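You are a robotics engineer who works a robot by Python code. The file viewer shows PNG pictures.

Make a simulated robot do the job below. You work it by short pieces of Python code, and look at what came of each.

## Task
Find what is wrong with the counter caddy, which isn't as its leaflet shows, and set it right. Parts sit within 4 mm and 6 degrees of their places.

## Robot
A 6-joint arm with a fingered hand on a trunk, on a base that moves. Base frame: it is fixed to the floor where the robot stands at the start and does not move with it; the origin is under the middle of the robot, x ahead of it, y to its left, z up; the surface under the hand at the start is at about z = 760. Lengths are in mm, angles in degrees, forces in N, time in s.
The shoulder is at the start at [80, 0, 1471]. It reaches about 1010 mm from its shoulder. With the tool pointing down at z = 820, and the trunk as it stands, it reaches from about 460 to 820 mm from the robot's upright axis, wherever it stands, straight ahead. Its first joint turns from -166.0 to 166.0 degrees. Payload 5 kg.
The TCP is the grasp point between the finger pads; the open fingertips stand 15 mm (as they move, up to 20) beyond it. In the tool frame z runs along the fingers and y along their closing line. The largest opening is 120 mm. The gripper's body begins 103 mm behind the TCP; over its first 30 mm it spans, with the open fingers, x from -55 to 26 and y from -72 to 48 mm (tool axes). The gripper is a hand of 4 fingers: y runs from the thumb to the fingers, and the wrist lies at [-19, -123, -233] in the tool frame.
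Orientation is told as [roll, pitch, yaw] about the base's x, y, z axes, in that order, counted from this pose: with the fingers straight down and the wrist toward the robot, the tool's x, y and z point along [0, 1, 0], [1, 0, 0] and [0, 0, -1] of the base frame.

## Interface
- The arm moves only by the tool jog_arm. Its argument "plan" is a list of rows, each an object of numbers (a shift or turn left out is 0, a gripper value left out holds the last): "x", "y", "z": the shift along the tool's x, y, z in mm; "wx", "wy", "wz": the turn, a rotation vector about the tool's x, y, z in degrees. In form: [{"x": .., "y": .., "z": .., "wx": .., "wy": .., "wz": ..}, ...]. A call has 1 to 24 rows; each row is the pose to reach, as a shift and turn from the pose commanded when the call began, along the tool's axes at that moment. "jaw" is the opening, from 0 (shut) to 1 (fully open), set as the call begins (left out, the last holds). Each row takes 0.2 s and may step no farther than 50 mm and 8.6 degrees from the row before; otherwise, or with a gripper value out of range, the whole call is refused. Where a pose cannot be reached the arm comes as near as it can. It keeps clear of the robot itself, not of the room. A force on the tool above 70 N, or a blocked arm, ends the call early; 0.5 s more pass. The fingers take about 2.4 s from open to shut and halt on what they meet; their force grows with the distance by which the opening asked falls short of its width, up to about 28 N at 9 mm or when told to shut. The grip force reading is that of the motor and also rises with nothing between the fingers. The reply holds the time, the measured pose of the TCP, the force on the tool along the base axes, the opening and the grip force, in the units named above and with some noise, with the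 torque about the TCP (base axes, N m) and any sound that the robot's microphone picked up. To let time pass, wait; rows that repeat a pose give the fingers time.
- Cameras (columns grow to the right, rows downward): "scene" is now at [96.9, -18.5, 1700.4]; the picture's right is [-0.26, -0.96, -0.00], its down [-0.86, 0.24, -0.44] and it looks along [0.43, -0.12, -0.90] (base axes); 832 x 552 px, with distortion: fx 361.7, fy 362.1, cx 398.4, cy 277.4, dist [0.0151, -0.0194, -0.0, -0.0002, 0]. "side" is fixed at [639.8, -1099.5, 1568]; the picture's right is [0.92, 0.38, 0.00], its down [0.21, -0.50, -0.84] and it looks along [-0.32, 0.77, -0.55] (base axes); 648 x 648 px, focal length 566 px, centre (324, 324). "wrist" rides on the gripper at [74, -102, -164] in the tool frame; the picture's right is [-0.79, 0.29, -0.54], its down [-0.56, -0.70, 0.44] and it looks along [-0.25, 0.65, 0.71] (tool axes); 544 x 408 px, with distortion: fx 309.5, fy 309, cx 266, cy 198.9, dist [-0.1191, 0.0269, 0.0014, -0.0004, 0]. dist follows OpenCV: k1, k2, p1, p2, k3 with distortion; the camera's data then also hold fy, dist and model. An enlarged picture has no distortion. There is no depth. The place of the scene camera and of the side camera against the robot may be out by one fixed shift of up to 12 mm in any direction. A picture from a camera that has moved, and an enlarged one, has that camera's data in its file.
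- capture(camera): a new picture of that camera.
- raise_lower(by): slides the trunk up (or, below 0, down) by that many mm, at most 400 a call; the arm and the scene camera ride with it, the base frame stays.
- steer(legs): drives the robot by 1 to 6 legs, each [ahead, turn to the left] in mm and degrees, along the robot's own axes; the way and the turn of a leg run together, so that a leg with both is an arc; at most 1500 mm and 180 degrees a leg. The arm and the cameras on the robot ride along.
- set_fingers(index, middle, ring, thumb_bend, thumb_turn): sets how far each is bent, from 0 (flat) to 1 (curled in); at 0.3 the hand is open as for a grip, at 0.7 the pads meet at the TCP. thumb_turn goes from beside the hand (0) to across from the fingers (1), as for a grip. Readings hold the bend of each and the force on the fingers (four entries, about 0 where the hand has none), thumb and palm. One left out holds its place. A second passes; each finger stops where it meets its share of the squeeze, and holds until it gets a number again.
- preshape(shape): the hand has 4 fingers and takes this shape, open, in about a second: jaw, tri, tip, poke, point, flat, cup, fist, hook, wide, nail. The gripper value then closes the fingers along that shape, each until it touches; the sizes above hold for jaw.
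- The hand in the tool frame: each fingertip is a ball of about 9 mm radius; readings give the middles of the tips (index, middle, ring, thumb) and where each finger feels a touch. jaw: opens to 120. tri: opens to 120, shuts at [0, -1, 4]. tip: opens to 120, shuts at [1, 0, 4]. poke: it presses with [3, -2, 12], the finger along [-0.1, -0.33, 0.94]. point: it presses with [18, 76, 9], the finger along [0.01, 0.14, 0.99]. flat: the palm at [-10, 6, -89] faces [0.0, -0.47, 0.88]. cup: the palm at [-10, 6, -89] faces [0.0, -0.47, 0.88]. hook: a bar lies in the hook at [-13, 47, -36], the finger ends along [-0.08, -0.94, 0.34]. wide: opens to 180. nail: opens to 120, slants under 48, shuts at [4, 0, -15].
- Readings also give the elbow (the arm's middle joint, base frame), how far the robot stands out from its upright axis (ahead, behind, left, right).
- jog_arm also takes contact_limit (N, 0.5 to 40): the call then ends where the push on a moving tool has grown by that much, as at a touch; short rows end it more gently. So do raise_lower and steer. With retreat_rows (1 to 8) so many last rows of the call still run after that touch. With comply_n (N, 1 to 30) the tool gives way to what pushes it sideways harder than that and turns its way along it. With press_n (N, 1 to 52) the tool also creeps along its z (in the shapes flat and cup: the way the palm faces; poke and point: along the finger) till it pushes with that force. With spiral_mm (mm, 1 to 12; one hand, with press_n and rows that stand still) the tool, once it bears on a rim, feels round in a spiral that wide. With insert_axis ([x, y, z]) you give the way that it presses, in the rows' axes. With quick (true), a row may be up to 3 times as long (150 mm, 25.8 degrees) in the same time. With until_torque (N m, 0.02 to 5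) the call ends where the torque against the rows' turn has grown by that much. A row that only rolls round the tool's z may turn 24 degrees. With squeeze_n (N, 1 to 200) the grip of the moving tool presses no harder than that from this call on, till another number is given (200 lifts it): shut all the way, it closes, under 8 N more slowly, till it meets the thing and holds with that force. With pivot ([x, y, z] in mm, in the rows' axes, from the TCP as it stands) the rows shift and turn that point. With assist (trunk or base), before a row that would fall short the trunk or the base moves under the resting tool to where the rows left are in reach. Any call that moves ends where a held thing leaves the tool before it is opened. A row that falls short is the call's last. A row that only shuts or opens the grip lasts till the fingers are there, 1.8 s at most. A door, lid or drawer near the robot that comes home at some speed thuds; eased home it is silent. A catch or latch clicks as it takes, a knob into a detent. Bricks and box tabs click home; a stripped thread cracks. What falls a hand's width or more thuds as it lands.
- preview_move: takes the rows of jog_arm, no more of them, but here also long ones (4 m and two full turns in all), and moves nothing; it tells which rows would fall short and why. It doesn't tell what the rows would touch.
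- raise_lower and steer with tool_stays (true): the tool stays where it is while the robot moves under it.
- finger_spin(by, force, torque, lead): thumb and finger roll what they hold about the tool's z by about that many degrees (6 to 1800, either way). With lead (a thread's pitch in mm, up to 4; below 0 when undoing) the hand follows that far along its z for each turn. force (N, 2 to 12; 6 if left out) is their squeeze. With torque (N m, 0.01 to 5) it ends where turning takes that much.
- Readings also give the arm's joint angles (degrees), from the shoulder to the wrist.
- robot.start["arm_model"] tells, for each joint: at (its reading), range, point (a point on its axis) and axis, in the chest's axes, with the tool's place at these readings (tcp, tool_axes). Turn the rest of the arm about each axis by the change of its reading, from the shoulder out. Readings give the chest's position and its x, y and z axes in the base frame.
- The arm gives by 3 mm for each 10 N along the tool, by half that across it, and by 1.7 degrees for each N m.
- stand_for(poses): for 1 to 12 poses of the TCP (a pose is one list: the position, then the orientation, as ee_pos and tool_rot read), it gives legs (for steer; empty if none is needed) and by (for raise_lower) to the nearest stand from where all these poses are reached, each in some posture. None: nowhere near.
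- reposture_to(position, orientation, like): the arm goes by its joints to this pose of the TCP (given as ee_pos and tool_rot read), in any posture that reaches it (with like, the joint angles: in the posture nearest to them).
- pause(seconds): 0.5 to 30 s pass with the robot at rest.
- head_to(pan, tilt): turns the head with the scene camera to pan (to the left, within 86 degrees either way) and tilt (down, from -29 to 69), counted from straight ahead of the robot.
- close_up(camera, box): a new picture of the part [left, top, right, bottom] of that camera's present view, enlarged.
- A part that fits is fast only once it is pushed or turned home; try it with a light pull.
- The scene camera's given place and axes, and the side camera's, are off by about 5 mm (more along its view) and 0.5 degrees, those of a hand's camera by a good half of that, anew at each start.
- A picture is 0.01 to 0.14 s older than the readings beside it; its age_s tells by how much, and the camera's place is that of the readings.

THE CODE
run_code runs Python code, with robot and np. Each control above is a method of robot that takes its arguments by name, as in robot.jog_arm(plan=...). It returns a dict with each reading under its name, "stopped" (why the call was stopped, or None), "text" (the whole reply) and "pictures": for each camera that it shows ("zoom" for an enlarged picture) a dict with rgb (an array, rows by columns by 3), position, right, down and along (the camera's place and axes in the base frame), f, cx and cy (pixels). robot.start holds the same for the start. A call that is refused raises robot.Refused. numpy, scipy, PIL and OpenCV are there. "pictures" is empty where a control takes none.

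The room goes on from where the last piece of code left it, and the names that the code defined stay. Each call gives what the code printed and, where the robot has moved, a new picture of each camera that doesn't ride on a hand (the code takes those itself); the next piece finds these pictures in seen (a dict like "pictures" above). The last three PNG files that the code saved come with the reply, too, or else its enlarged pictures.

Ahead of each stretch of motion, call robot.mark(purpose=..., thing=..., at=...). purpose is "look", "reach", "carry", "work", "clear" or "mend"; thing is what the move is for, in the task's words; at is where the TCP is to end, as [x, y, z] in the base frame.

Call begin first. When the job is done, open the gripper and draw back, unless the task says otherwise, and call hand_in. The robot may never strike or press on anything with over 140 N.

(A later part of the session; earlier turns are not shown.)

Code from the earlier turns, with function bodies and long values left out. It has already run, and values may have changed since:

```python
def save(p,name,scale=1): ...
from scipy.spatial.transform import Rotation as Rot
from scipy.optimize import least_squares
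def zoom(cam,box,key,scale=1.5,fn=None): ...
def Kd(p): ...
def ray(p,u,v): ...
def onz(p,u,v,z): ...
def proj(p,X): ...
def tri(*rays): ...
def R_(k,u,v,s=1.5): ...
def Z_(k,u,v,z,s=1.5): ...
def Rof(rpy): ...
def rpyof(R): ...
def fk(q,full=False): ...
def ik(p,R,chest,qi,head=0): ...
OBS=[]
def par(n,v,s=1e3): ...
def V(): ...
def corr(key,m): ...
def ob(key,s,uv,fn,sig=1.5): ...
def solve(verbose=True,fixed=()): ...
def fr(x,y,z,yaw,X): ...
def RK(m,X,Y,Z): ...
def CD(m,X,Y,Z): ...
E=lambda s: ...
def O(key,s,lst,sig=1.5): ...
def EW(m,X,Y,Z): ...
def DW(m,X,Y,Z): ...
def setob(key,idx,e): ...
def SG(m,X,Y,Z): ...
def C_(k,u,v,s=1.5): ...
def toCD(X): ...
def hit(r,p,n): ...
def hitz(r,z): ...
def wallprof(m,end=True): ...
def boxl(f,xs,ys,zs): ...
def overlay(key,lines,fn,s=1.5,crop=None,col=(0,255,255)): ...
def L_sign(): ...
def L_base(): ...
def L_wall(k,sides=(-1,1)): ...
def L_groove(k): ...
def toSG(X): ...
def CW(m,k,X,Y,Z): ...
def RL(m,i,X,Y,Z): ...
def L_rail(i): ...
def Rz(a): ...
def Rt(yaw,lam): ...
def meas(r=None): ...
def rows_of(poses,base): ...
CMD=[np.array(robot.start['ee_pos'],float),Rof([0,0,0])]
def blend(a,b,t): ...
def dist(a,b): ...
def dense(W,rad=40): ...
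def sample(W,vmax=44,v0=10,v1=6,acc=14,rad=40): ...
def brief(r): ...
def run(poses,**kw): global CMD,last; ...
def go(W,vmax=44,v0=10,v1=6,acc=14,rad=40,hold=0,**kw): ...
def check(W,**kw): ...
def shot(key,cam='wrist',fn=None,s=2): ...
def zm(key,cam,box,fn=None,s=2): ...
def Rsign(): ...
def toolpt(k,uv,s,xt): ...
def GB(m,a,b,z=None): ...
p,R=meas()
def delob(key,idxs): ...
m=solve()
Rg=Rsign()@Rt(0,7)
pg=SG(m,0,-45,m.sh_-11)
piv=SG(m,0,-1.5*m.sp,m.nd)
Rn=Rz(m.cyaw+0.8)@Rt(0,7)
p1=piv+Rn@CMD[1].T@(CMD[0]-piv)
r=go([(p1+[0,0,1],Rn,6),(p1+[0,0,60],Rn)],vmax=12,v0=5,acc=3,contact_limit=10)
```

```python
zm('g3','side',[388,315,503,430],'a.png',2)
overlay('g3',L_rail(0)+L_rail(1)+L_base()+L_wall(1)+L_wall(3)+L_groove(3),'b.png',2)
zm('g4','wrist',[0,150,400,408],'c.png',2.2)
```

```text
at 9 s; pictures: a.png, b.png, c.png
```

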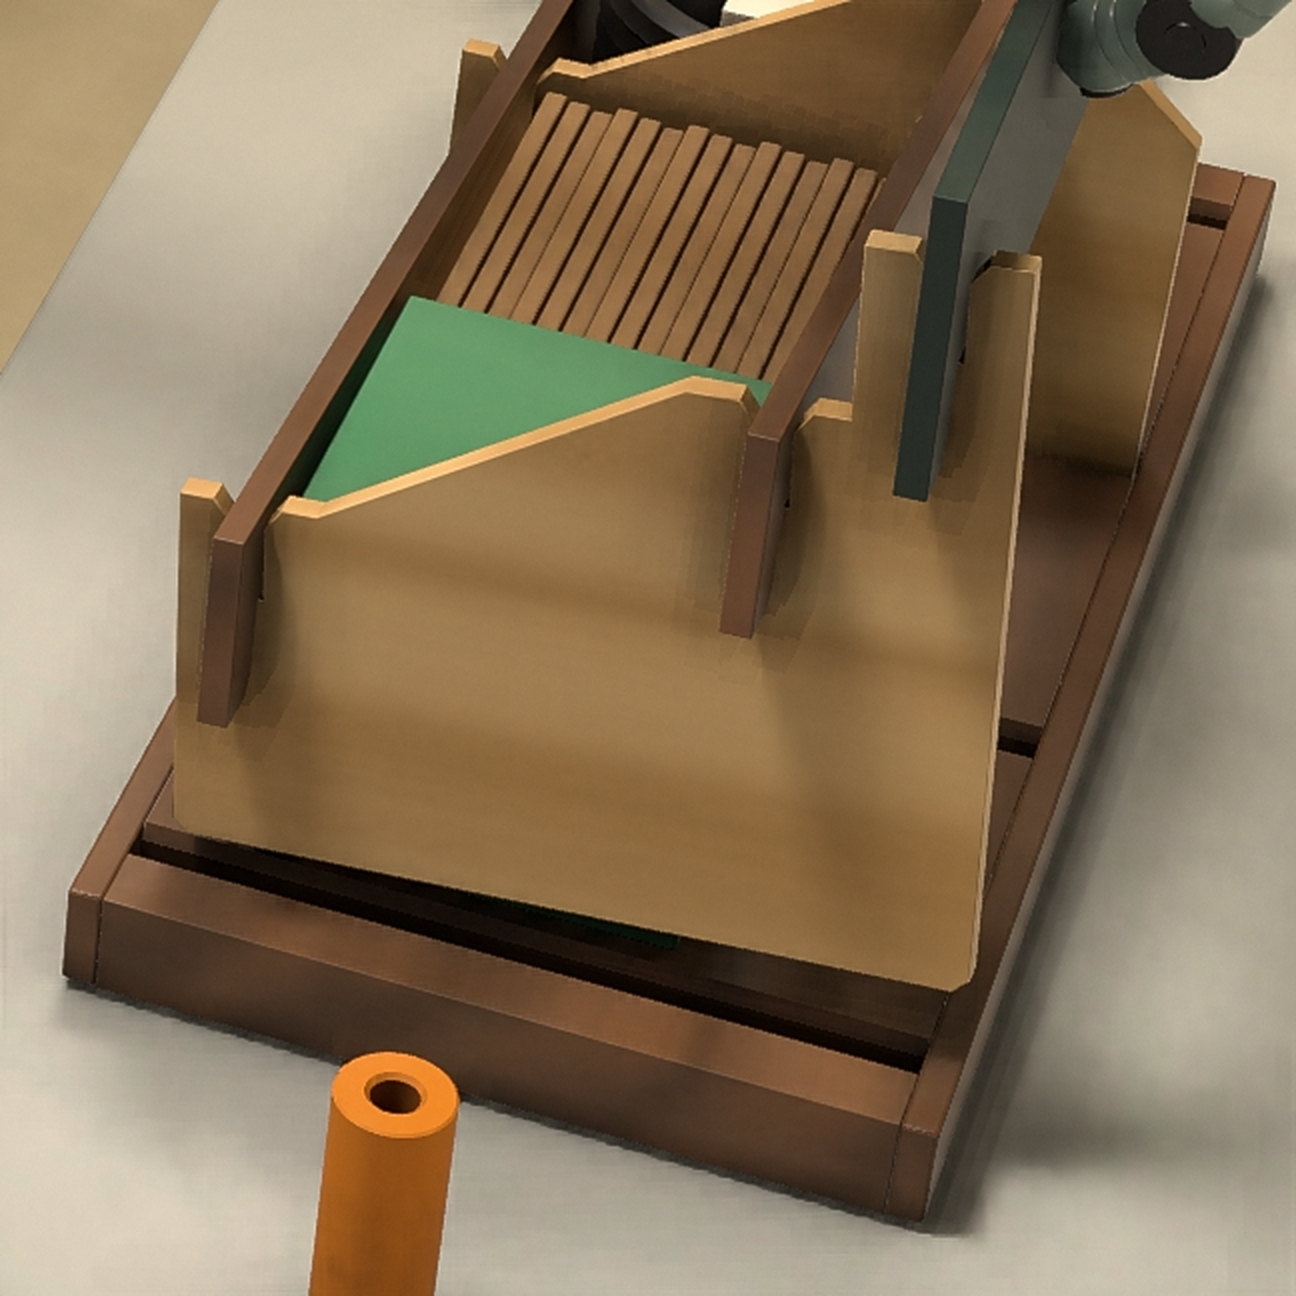

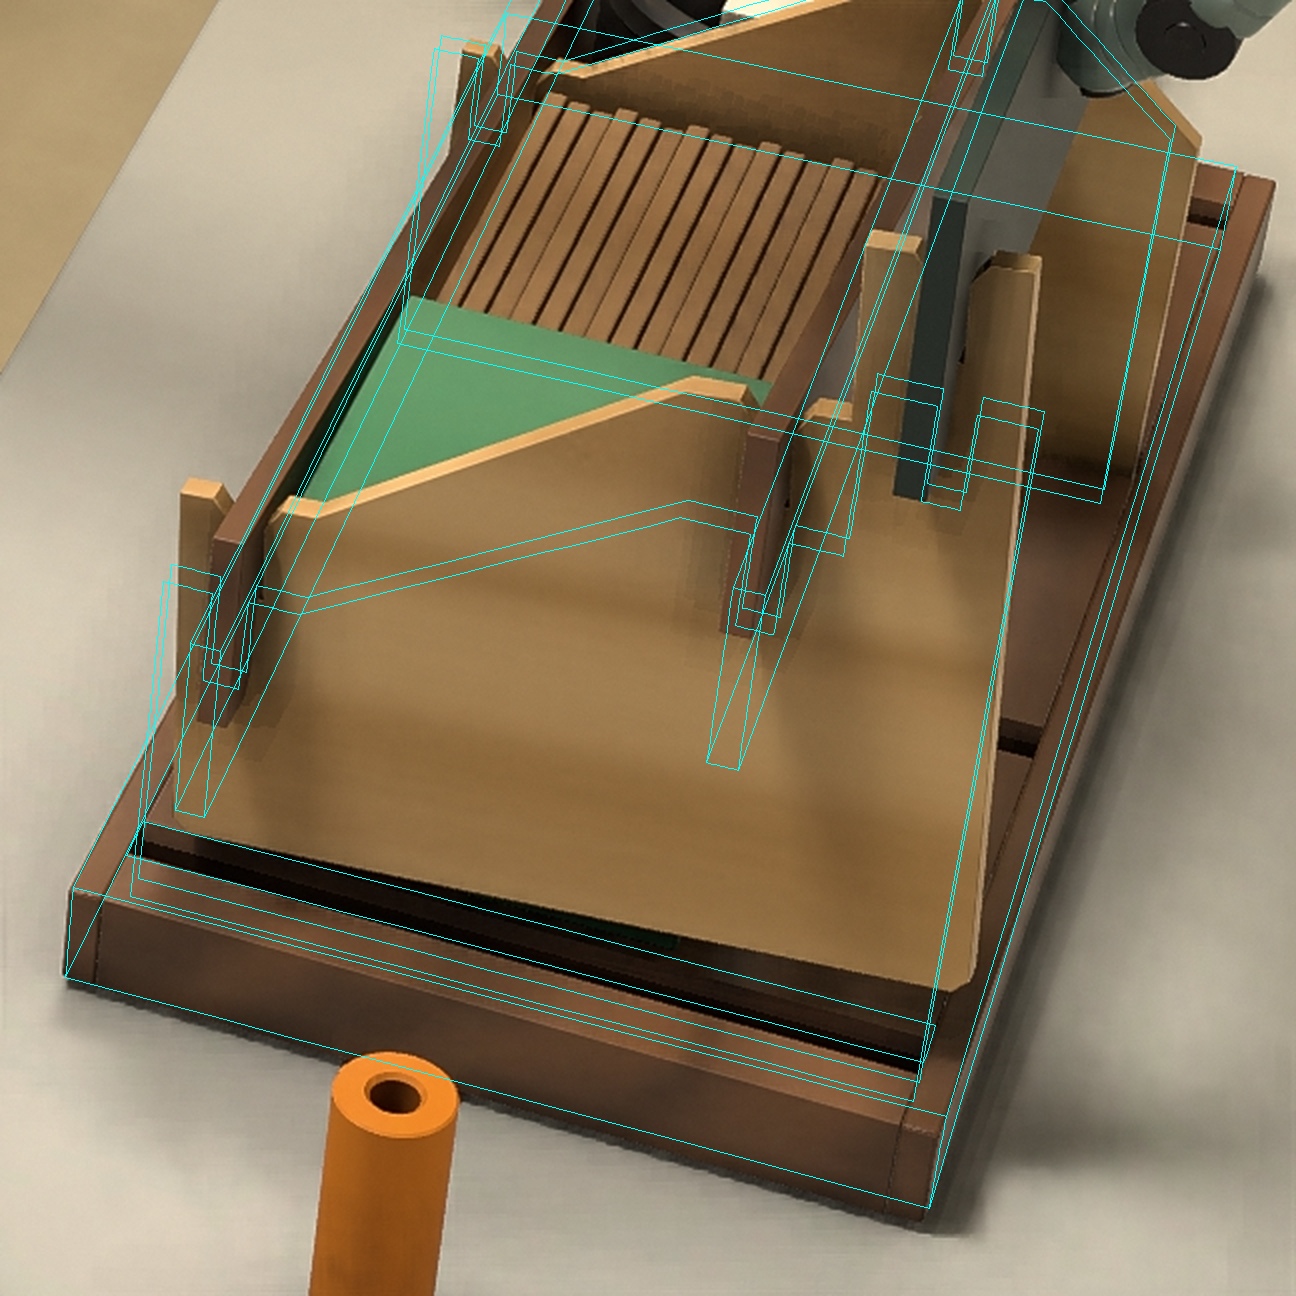

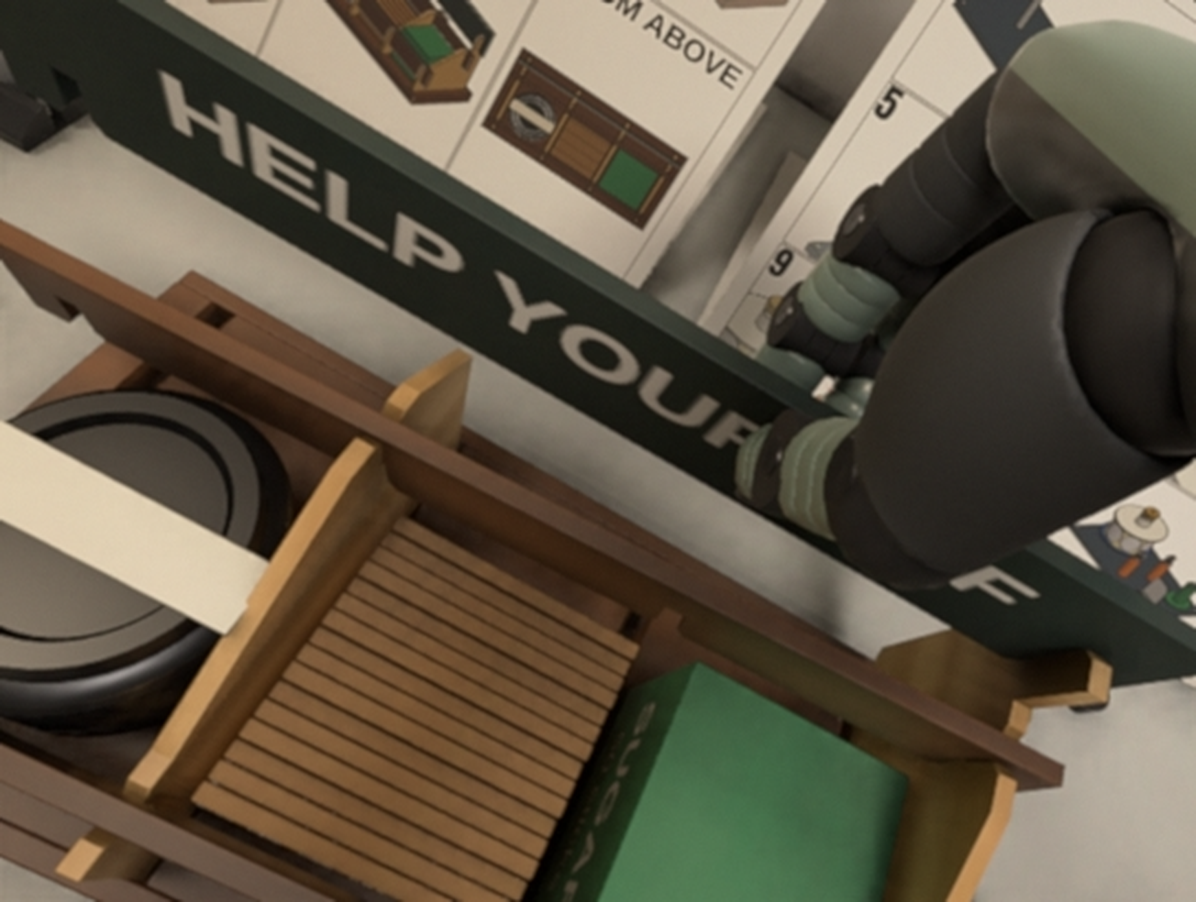

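```python
def fitpose(obs,p0,R0,sig=(30,30,30,10,10,10),lab='',ref=None):
    # obs: (key,scale,uv,local point[,sigma]); returns origin, rotation
    Q={k:corr(k,m) for k in set(o[0] for o in obs)}
    def res(x):
        R=Rot.from_rotvec(np.radians(x[3:])).as_matrix()@R0; p=np.array(p0)+x[:3]; out=[]
        for o in obs:
            k,s,uv,X=o[:4]; sg=o[4] if len(o)>4 else 2
            out.append((((proj(Q[k],p+R@np.array(X,float))[0]+.5)*s-.5)-np.array(uv))/sg)
        return np.r_[np.concatenate(out),x/np.array(sig,float)]
    s=least_squares(res,np.zeros(6),loss='soft_l1',f_scale=2); x=s.x
    sd=np.sqrt(np.diag(np.linalg.pinv(s.jac.T@s.jac)))
    r=np.linalg.norm(res(x)[:-6].reshape(-1,2),axis=1)
    R=Rot.from_rotvec(np.radians(x[3:])).as_matrix()@R0; p=np.array(p0)+x[:3]
    print(lab,'p',p,'rot xyz',Rot.from_matrix(R if ref is None else R@ref.T).as_euler('xyz',degrees=True).round(2).tolist(),'sd',sd.round(2).tolist(),'res',r.round(1).tolist())
    return p,R
t=m.th/2; w=m.wL/2; l=m.rl/2; I3=np.eye(3)
Bp=fitpose([('g3',2,(62,972),(-m.bD/2,-m.bL/2,0)),('g3',2,(68,893),(-m.bD/2,-m.bL/2,m.bH)),('g3',2,(924,1222),(m.bD/2,-m.bL/2,0)),('g3',2,(938,1133),(m.bD/2,-m.bL/2,m.bH)),('g3',2,(1275,180),(m.bD/2,m.bL/2,m.bH)),
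  ('g4',2.2,(192,270),(m.bD/2,m.bL/2,m.bH)),('g4',2.2,(211,303),(m.gx,1.5*m.sp+m.gc,m.bH)),('g4',2.2,(237,315),(m.gx,1.5*m.sp-m.gc,m.bH)),('g1',2,(823,821),(m.bD/2,m.bL/2,m.bH))],CD(m,0,0,0),I3,sig=(30,30,1,1,1,10),lab='base')
Ep=fitpose([('g3',2,(181,493),(-w,-t,m.h1)),('g3',2,(320,518),(m.xs,-t,m.h1)),('g3',2,(687,392),(m.xe,-t,m.h2)),('g3',2,(852,421),(m.xt,-t,m.h2)),('g3',2,(864,247),(m.xt,-t,m.h3)),('g3',2,(1036,272),(w,-t,m.h3)),('g3',2,(187,838),(-w+3,-t,0),3),('g3',2,(955,992),(w-3,-t,0),3),
  ('g4',2.2,(1087,704),(m.xt,t,m.h3)),('g4',2.2,(1108,700),(m.xt,-t,m.h3)),('g4',2.2,(996,803),(m.xe,t,m.h2),4)],CW(m,3,0,0,20),I3,lab='end wall')
Dp=fitpose([('g3',2,(463,51),(-w,-t,m.h1)),('g3',2,(583,78),(m.xs,-t,m.h1)),('g3',2,(1197,150),(w,-t,m.hb)),('g1',2,(492,628),(m.xe,-t,m.h2)),('g4',2.2,(57,868),(-w,t,m.h1)),('g4',2.2,(85,883),(-w,-t,m.h1)),('g2',1.5,(483,368),(w,t,m.hb)),('g2',1.5,(496,365),(w,-t,m.hb))],CW(m,1,0,0,0),I3,lab='divider')
Sp=fitpose([('g3',2,(932,197),(-t,-l,m.sh_)),('g3',2,(967,203),(t,-l,m.sh_)),('g3',2,(893,494),(-t,-l,0)),('g3',2,(927,501),(t,-l,0)),('g2',1.5,(27,337),(-t,l,m.sh_)),('g2',1.5,(28,321),(t,l,m.sh_)),('g2',1.5,(90,427),(-t,l,0)),('g4',2.2,(50,68),(-t,1.5*m.sp+m.nw/2,m.nd))],CD(m,m.n3,0,150),I3,lab='sign')
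R2p=fitpose([('g3',2,(747,432),(-t,-l,m.rh)),('g3',2,(779,438),(t,-l,m.rh)),('g3',2,(720,631),(-t,-l,0)),('g3',2,(752,637),(t,-l,0)),('g4',2.2,(1058,787),(-t,-l,m.rh)),('g4',2.2,(1063,764),(t,-l,m.rh)),('g2',1.5,(136,545),(-t,l,m.rh)),('g2',1.5,(137,530),(t,l,m.rh)),('g2',1.5,(186,587),(-t,l,0))],RL(m,1,0,0,10),I3,lab='back rail')
R1p=fitpose([('g3',2,(212,539),(-t,-l,m.rh)),('g3',2,(242,544),(t,-l,m.rh)),('g3',2,(197,720),(-t,-l,0)),('g3',2,(227,726),(t,-l,0)),('g1',2,(218,494),(-t,l,m.rh)),('g1',2,(240,498),(t,l,m.rh)),('g2',1.5,(1214,574),(t,-l,m.rh)),('g2',1.5,(1218,590),(-t,-l,m.rh))],RL(m,0,0,0,10),I3,lab='front rail')
def inB(X): return Bp[1].T@(np.array(X)-Bp[0])
def at(T,*X): return T[0]+T[1]@np.array(X,float)
print('old',CD(m,0,0,0),m.cyaw)
print('end wall foot in base',inB(at(Ep,-w,0,0)),inB(at(Ep,w,0,0)),'groove',-1.5*m.sp)
print('div foot in base',inB(at(Dp,-w,0,0)),inB(at(Dp,w,0,0)))
print('sign notch',at(Sp,0,-1.5*m.sp,m.nd),'wall notch',at(Ep,m.n3,0,m.h3-m.nd))
print('rail notches',at(R2p,0,.5*m.sp,m.nd),at(Dp,m.n2,0,m.h2-m.nd),at(R1p,0,.5*m.sp,m.nd),at(Dp,m.n1,0,m.h1-m.nd))
print('rail notches end',at(R2p,0,-1.5*m.sp,m.nd),at(Ep,m.n2,0,m.h2-m.nd),at(R1p,0,-1.5*m.sp,m.nd),at(Ep,m.n1,0,m.h1-m.nd))
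```

```text
base p [504.8 -23.1 760. ] rot xyz [0.39, -0.06, -2.15] sd [0.19, 0.55, 0.53, 0.09, 0.26, 0.07] res [2.8, 3.1, 1.8, 0.7, 0.3, 1.2, 1.0, 0.5, 0.7]
end wall p [ 506.6 -174.7  796.1] rot xyz [-4.96, -4.79, -2.28] sd [0.29, 0.8, 0.27, 0.37, 0.14, 0.36] res [0.9, 1.4, 0.3, 0.2, 1.3, 0.7, 2.0, 0.9, 5.4, 1.8, 2.1]
divider p [507.3  26.5 770.8] rot xyz [-3.17, -0.32, -2.52] sd [0.4, 2.6, 0.32, 1.83, 0.26, 0.32] res [0.5, 0.8, 0.4, 1.4, 2.0, 1.5, 1.1, 0.9]
sign p [560.9 -17.7 911.6] rot xyz [0.25, -1.62, -1.52] sd [0.34, 0.49, 0.69, 0.13, 0.29, 0.12] res [0.2, 0.5, 0.5, 0.3, 1.1, 0.4, 0.8, 0.2]
back rail p [539.7 -20.9 849.7] rot xyz [-8.57, -2.17, -2.63] sd [0.43, 0.27, 0.69, 0.21, 0.44, 0.14] res [0.1, 0.5, 0.6, 0.1, 0.4, 0.8, 0.7, 0.7, 0.3]
front rail p [444.9 -21.  810.8] rot xyz [-5.79, -2.1, -1.42] sd [0.34, 0.4, 0.33, 0.08, 0.51, 0.07] res [0.7, 0.1, 0.2, 0.6, 0.4, 0.4, 0.2, 0.1]
old [500.9 -23.  760.8] -0.5307584108413707
end wall foot in base [ -66.9 -151.1   31. ] [  81.9 -151.3   43.3] groove -149.18504003777218
div foot in base [-74.1  50.1  10.1] [75.3 49.2 10.8]
sign notch [ 556.4 -166.9  930.7] wall notch [ 556.9 -165.6  928.5]
rail notches [541.6  31.2 861.9] [539.9  30.2 864.3] [445.7  30.5 825.5] [445.3  32.2 823.8]
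rail notches end [ 531.5 -165.3  891.5] [ 531.9 -167.6  891.7] [ 440.  -167.3  845.5] [ 440.8 -167.4  844.1]
at 9 s; pictures: none, as the robot has not moved
```

```python
def about(pose,piv,Rd,shift=(0,0,0)): return (np.array(piv)+Rd@(pose[0]-np.array(piv))+np.array(shift,float),Rd@pose[1])
def RV(axis,deg): return Rot.from_rotvec(np.array(axis,float)*np.radians(deg)).as_matrix()
Bx,By=Rz(-2.15)[:,0],Rz(-2.15)[:,1]
piv=at(Sp,0,-1.5*m.sp,m.nd)
tg=about(CMD,piv,RV(By,4.3),3.0*Bx-2*By+[0,0,-14])
robot.mark(purpose='mend',thing='right end wall of the counter caddy',at=tg[0].tolist())
r=go([tg],vmax=5,v0=3,v1=3,acc=2,hold=3); print(r.get('mean force'),r['fingertips'])
zm('g5','side',[388,315,503,430],'a.png',2)
zm('g6','wrist',[0,150,400,408],'b.png',2.2)
zm('g7','scene',[270,215,430,321],'c.png',1.5)
```

```text
t 10.4 stop None p [565.4 -63.1 945.7] err [-0.3  0.1  0.3] [0.31, -0.19, -0.13] F [-0.1, -1.5, -2.1] M [-0.07, -0.06, 0.06] open 1.3 grip 28.1 ff [14.7, 7.8, 2.6, 0.0, 25.1, 0.0] chest [0.4, -0.7, 1470.6] {}
[0.06, -0.99, -1.74] [[8.0, 7.8, 4.4], [-14.6, 8.3, 3.8], [-34.7, 6.7, -0.4], [1.3, -10.6, 3.7]]
at 10 s; pictures: scene, side, a.png, b.png, c.png
```

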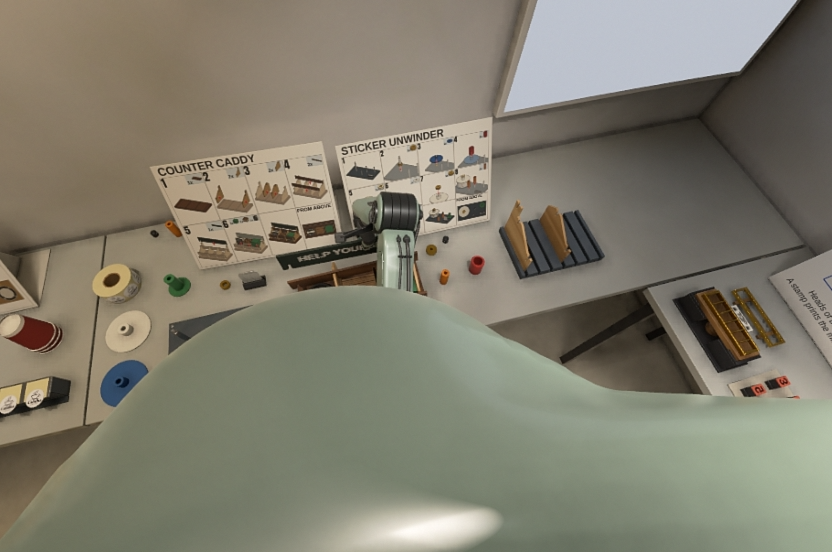

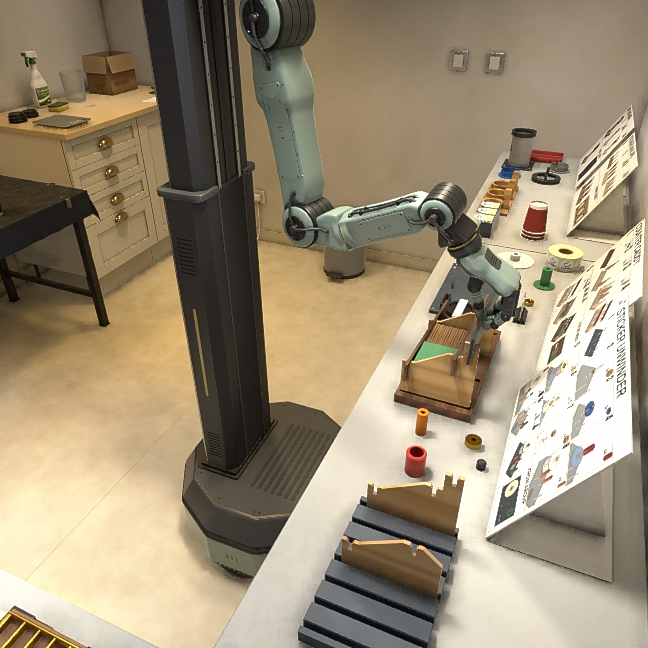

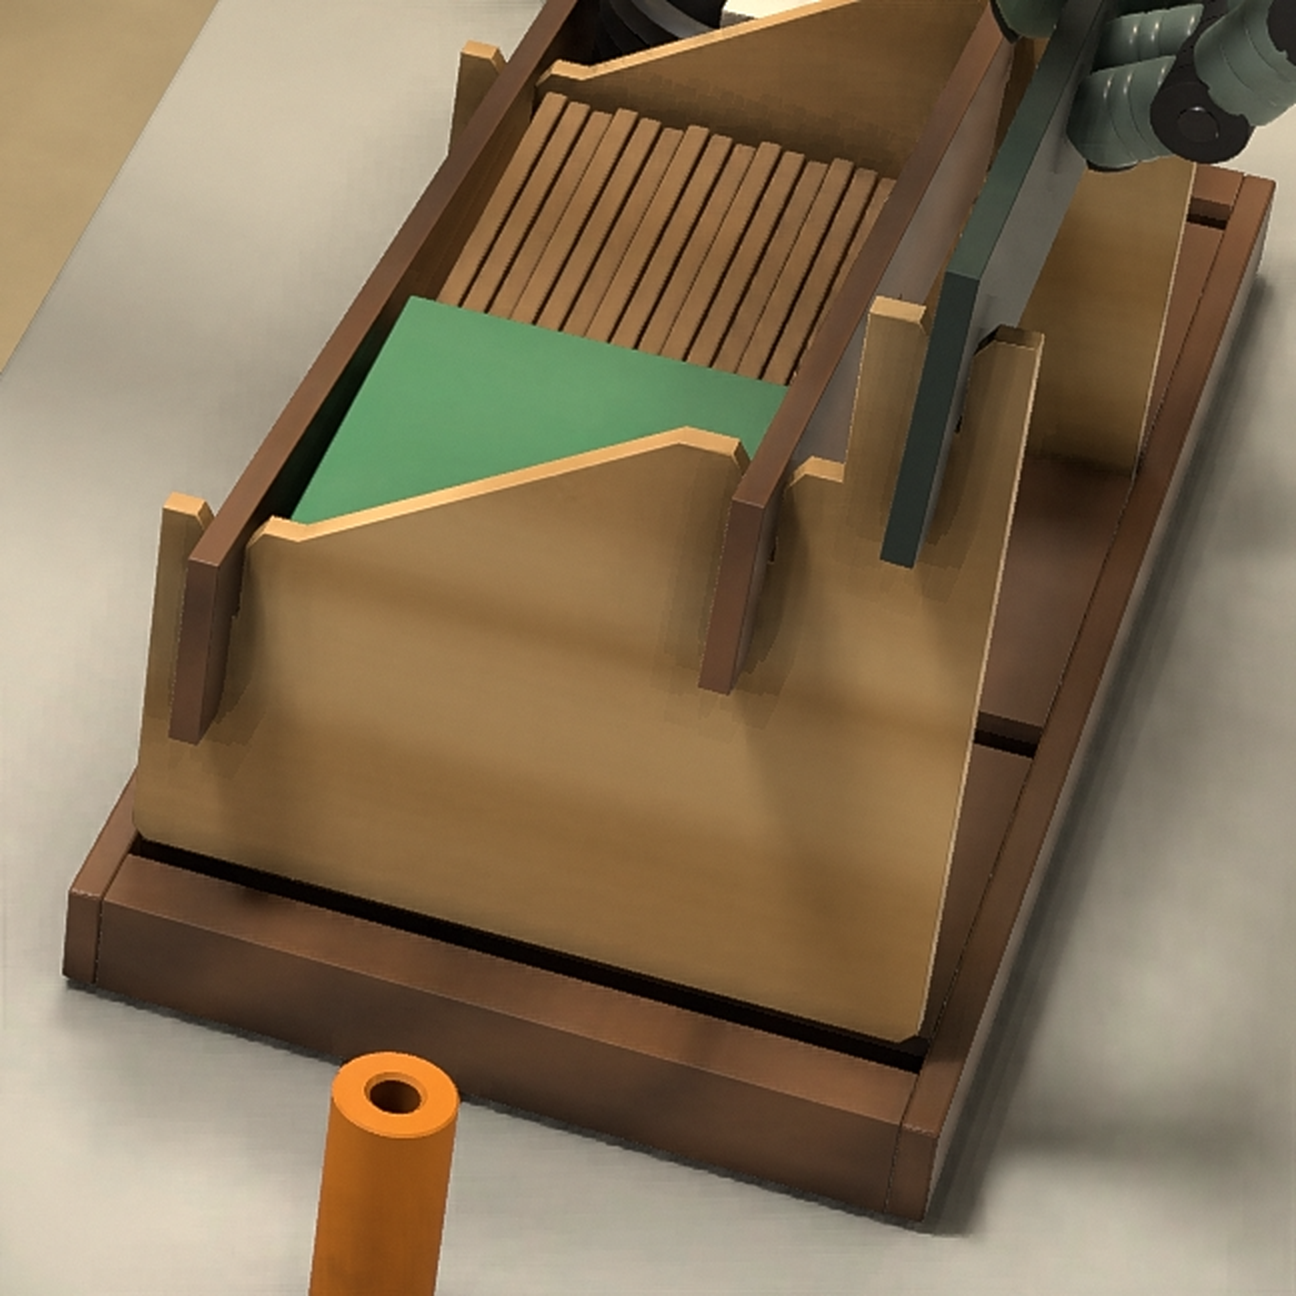

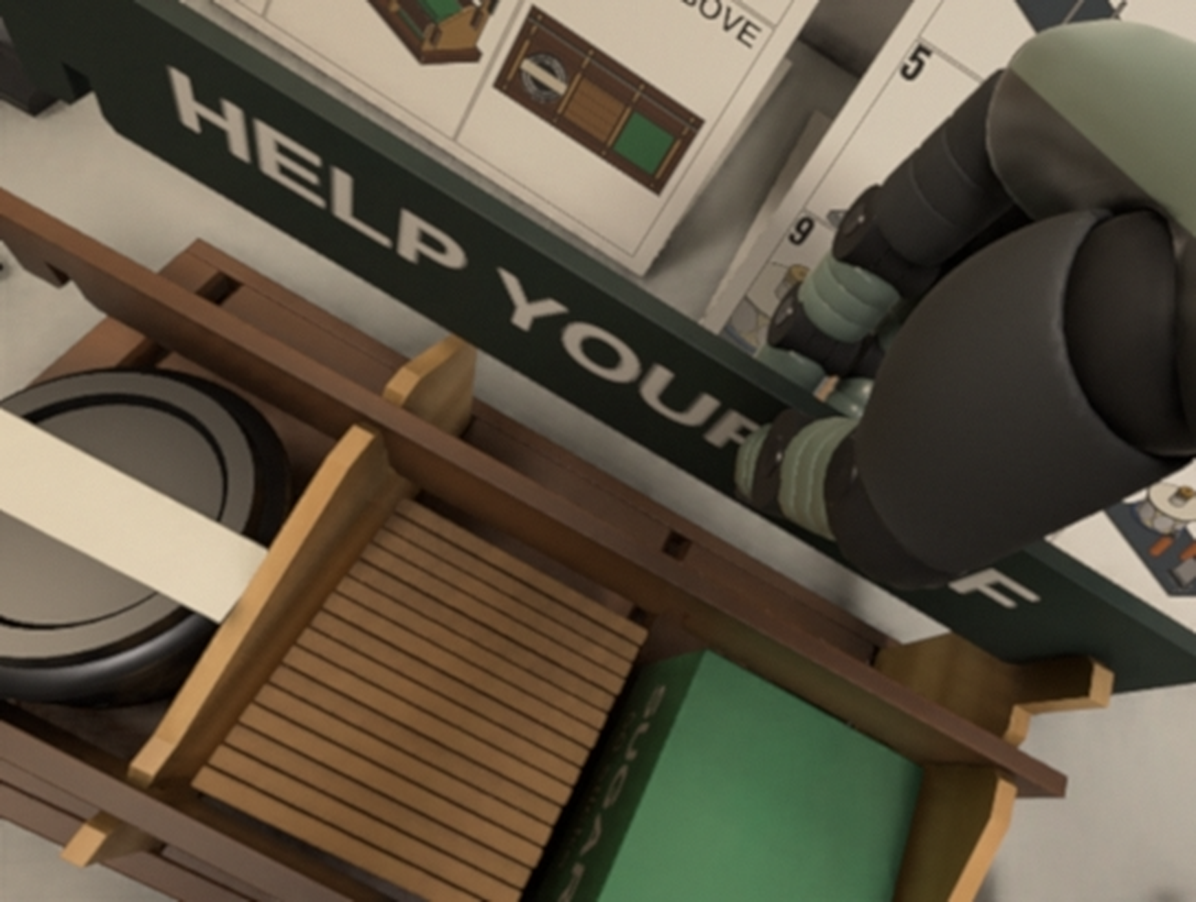

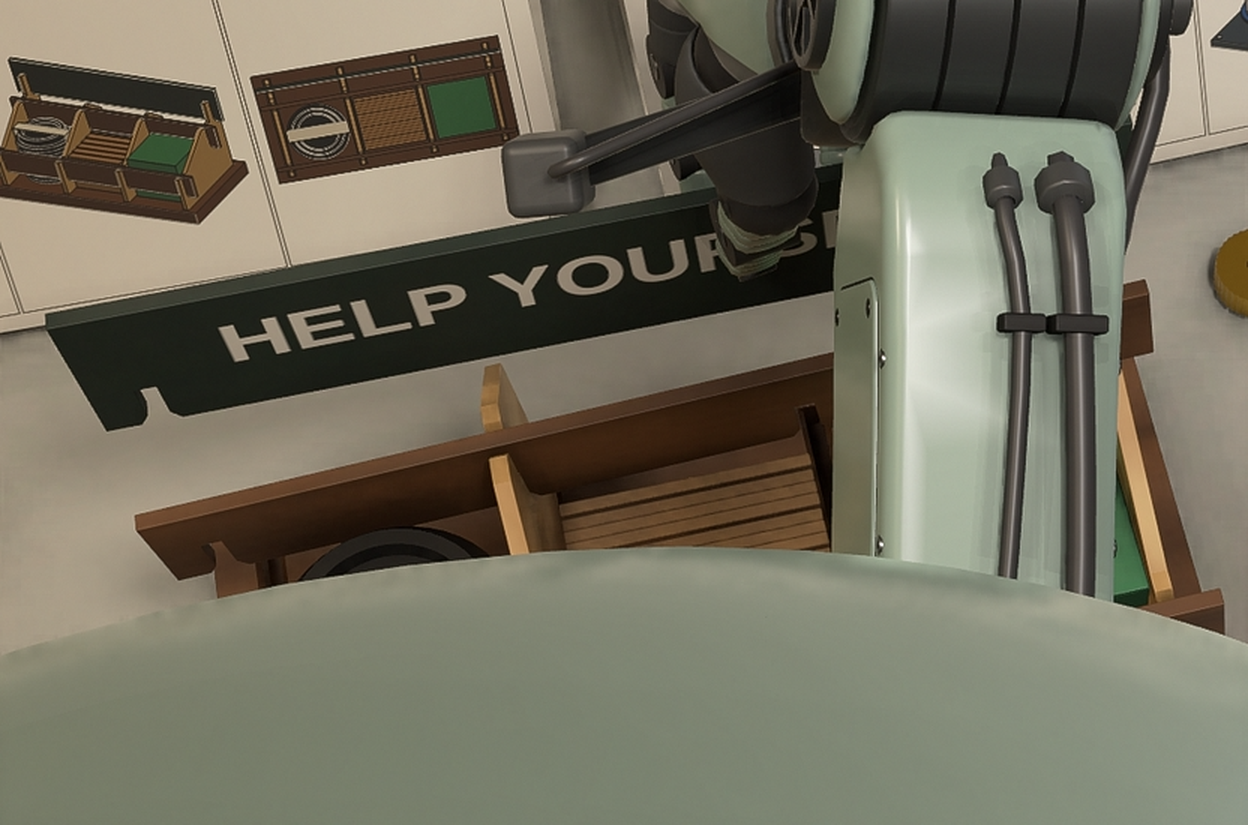

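```python
Bp=fitpose([('g5',2,(62,972),(-m.bD/2,-m.bL/2,0),3),('g5',2,(68,893),(-m.bD/2,-m.bL/2,m.bH)),('g5',2,(924,1222),(m.bD/2,-m.bL/2,0),3),('g5',2,(938,1133),(m.bD/2,-m.bL/2,m.bH)),('g5',2,(1275,180),(m.bD/2,m.bL/2,m.bH)),
  ('g5',2,(129,852),(-m.gx,-1.5*m.sp-m.gc,m.bH)),('g5',2,(919,1073),(m.gx,-1.5*m.sp-m.gc,m.bH)),
  ('g6',2.2,(197,238),(m.bD/2,m.bL/2,m.bH)),('g6',2.2,(217,270),(m.gx,1.5*m.sp+m.gc,m.bH)),('g6',2.2,(243,283),(m.gx,1.5*m.sp-m.gc,m.bH)),('g6',2.2,(673,529),(m.gx,-.5*m.sp+m.gc,m.bH)),('g6',2.2,(692,540),(m.gx,-.5*m.sp-m.gc,m.bH))],CD(m,0,0,0),I3,sig=(30,30,.3,.05,.05,10),lab='base')
Ep=fitpose([('g5',2,(163,507),(-w,-t,m.h1)),('g5',2,(301,543),(m.xs,-t,m.h1)),('g5',2,(679,443),(m.xe,-t,m.h2)),('g5',2,(841,481),(m.xt,-t,m.h2)),('g5',2,(868,314),(m.xt,-t,m.h3)),('g5',2,(1038,349),(w,-t,m.h3)),('g5',2,(146,839),(-w+3,-t,0),3),('g5',2,(902,1043),(w-3,-t,0),3),
  ('g6',2.2,(1088,707),(m.xt,t,m.h3)),('g6',2.2,(1109,703),(m.xt,-t,m.h3)),('g6',2.2,(995,808),(m.xe,t,m.h2),4),('g7',1.5,(1173,596),(m.n1+6.4,-t,m.h1),3),('g7',1.5,(1157,600),(m.n1+6.4,t,m.h1),3)],CW(m,3,0,0,20),I3,lab='end wall')
print('end wall foot in base',inB(at(Ep,-w,0,0)),inB(at(Ep,w,0,0)),'groove',-1.5*m.sp,'notch',inB(at(Ep,m.n3,0,m.h3-m.nd)))
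Sp=fitpose([('g5',2,(945,272),(-t,-l,m.sh_)),('g5',2,(978,280),(t,-l,m.sh_)),('g5',2,(880,559),(-t,-l,0)),('g5',2,(913,568),(t,-l,0)),('g7',1.5,(47,329),(-t,l,m.sh_)),('g7',1.5,(47,314),(t,l,m.sh_)),('g7',1.5,(108,431),(-t,l,0)),('g6',2.2,(62,62),(-t,1.5*m.sp+m.nw/2,m.nd))],CD(m,m.n3,0,150),I3,lab='sign')
p,R=meas(); print('sign in hand',R.T@(Sp[0]-p),Rot.from_matrix(Sp[1]@(R@Rt(0,7).T).T).as_euler('xyz',degrees=True))
# where the foot would be for each height, from the side view alone
for z in (24,26,28,30,32):
    print(z,[inB(hitz(C_('g5',*uv,2),Bp[0][2]+z))+[0,t,0] for uv in [(146,839),(902,1043)]])
```

```text
base p [504.7 -23.2 760.3] rot xyz [0.18, -0.0, -2.05] sd [0.2, 0.39, 0.32, 0.08, 0.05, 0.08] res [1.4, 4.6, 1.0, 2.2, 1.1, 0.3, 0.8, 3.0, 2.7, 2.1, 0.5, 0.6]
end wall p [ 498.5 -174.   786.4] rot xyz [-4.34, -0.68, -2.24] sd [0.28, 0.74, 0.26, 0.36, 0.14, 0.34] res [1.3, 1.2, 0.3, 0.7, 1.4, 0.8, 0.2, 1.4, 4.2, 2.9, 2.3, 2.1, 2.3]
end wall foot in base [ -75.5 -150.5   25.7] [  73.8 -151.    27.4] groove -149.18504003777218 notch [  58.5 -140.9  155. ]
sign p [562.8 -20.3 899.5] rot xyz [0.39, 2.47, -2.21] sd [0.32, 0.48, 0.67, 0.13, 0.29, 0.12] res [0.2, 0.5, 0.5, 0.2, 0.5, 0.4, 0.9, 1.0]
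sign in hand [36.6  1.  51.3] [ 0.1 -1.6 -2.5]
24 [array([ -72.9, -149. ,   24.5]), array([  71.1, -147.4,   24.5])]
26 [array([ -72.3, -151.3,   26.5]), array([  71.4, -149.8,   26.5])]
28 [array([ -71.7, -153.7,   28.5]), array([  71.6, -152.1,   28.5])]
30 [array([ -71. , -156. ,   30.5]), array([  71.9, -154.5,   30.5])]
32 [array([ -70.4, -158.4,   32.5]), array([  72.1, -156.8,   32.5])]
at 10 s; pictures: none, as the robot has not moved
```

```python
Bx,By=Rz(-2.05)[:,0],Rz(-2.05)[:,1]
piv=at(Sp,0,-1.5*m.sp,m.nd+8)
c=tuple(CMD)
W=[about(c,piv,I3,0.8*Bx+0.3*By+[0,0,-9])+(3,),about(c,piv,I3,1.2*Bx-3*By+[0,0,-15.5])+(3,),about(c,piv,RV(By,-2.3),2.3*Bx-7.3*By+[0,0,-16.5])]
robot.mark(purpose='mend',thing='right end wall of the counter caddy',at=W[-1][0].tolist())
r=go(W,vmax=4,v0=3,v1=3,acc=2,hold=3,contact_limit=6); print(r.get('mean force'),r['fingertips'])
zm('g8','side',[388,315,503,430],'a.png',2)
zm('g9','wrist',[0,150,400,408],'b.png',2.2)
zm('g10','scene',[270,215,430,321],'c.png',1.5)
```

```text
t 12.8 stop None p [566.  -69.6 929.2] err [-0.9  0.9  0.2] [0.01, 0.2, 0.3] F [3.0, 0.5, 1.1] M [-0.13, -0.04, 0.2] open 1.4 grip 28.2 ff [13.0, 10.1, 4.6, 0.0, 25.3, 0.1] chest [0.6, -0.3, 1470.6] {}
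[2.62, 0.59, 1.46] [[8.0, 7.8, 4.4], [-14.6, 8.3, 3.8], [-34.7, 6.7, -0.4], [1.3, -10.6, 3.7]]
at 13 s; pictures: scene, side, a.png, b.png, c.png
```

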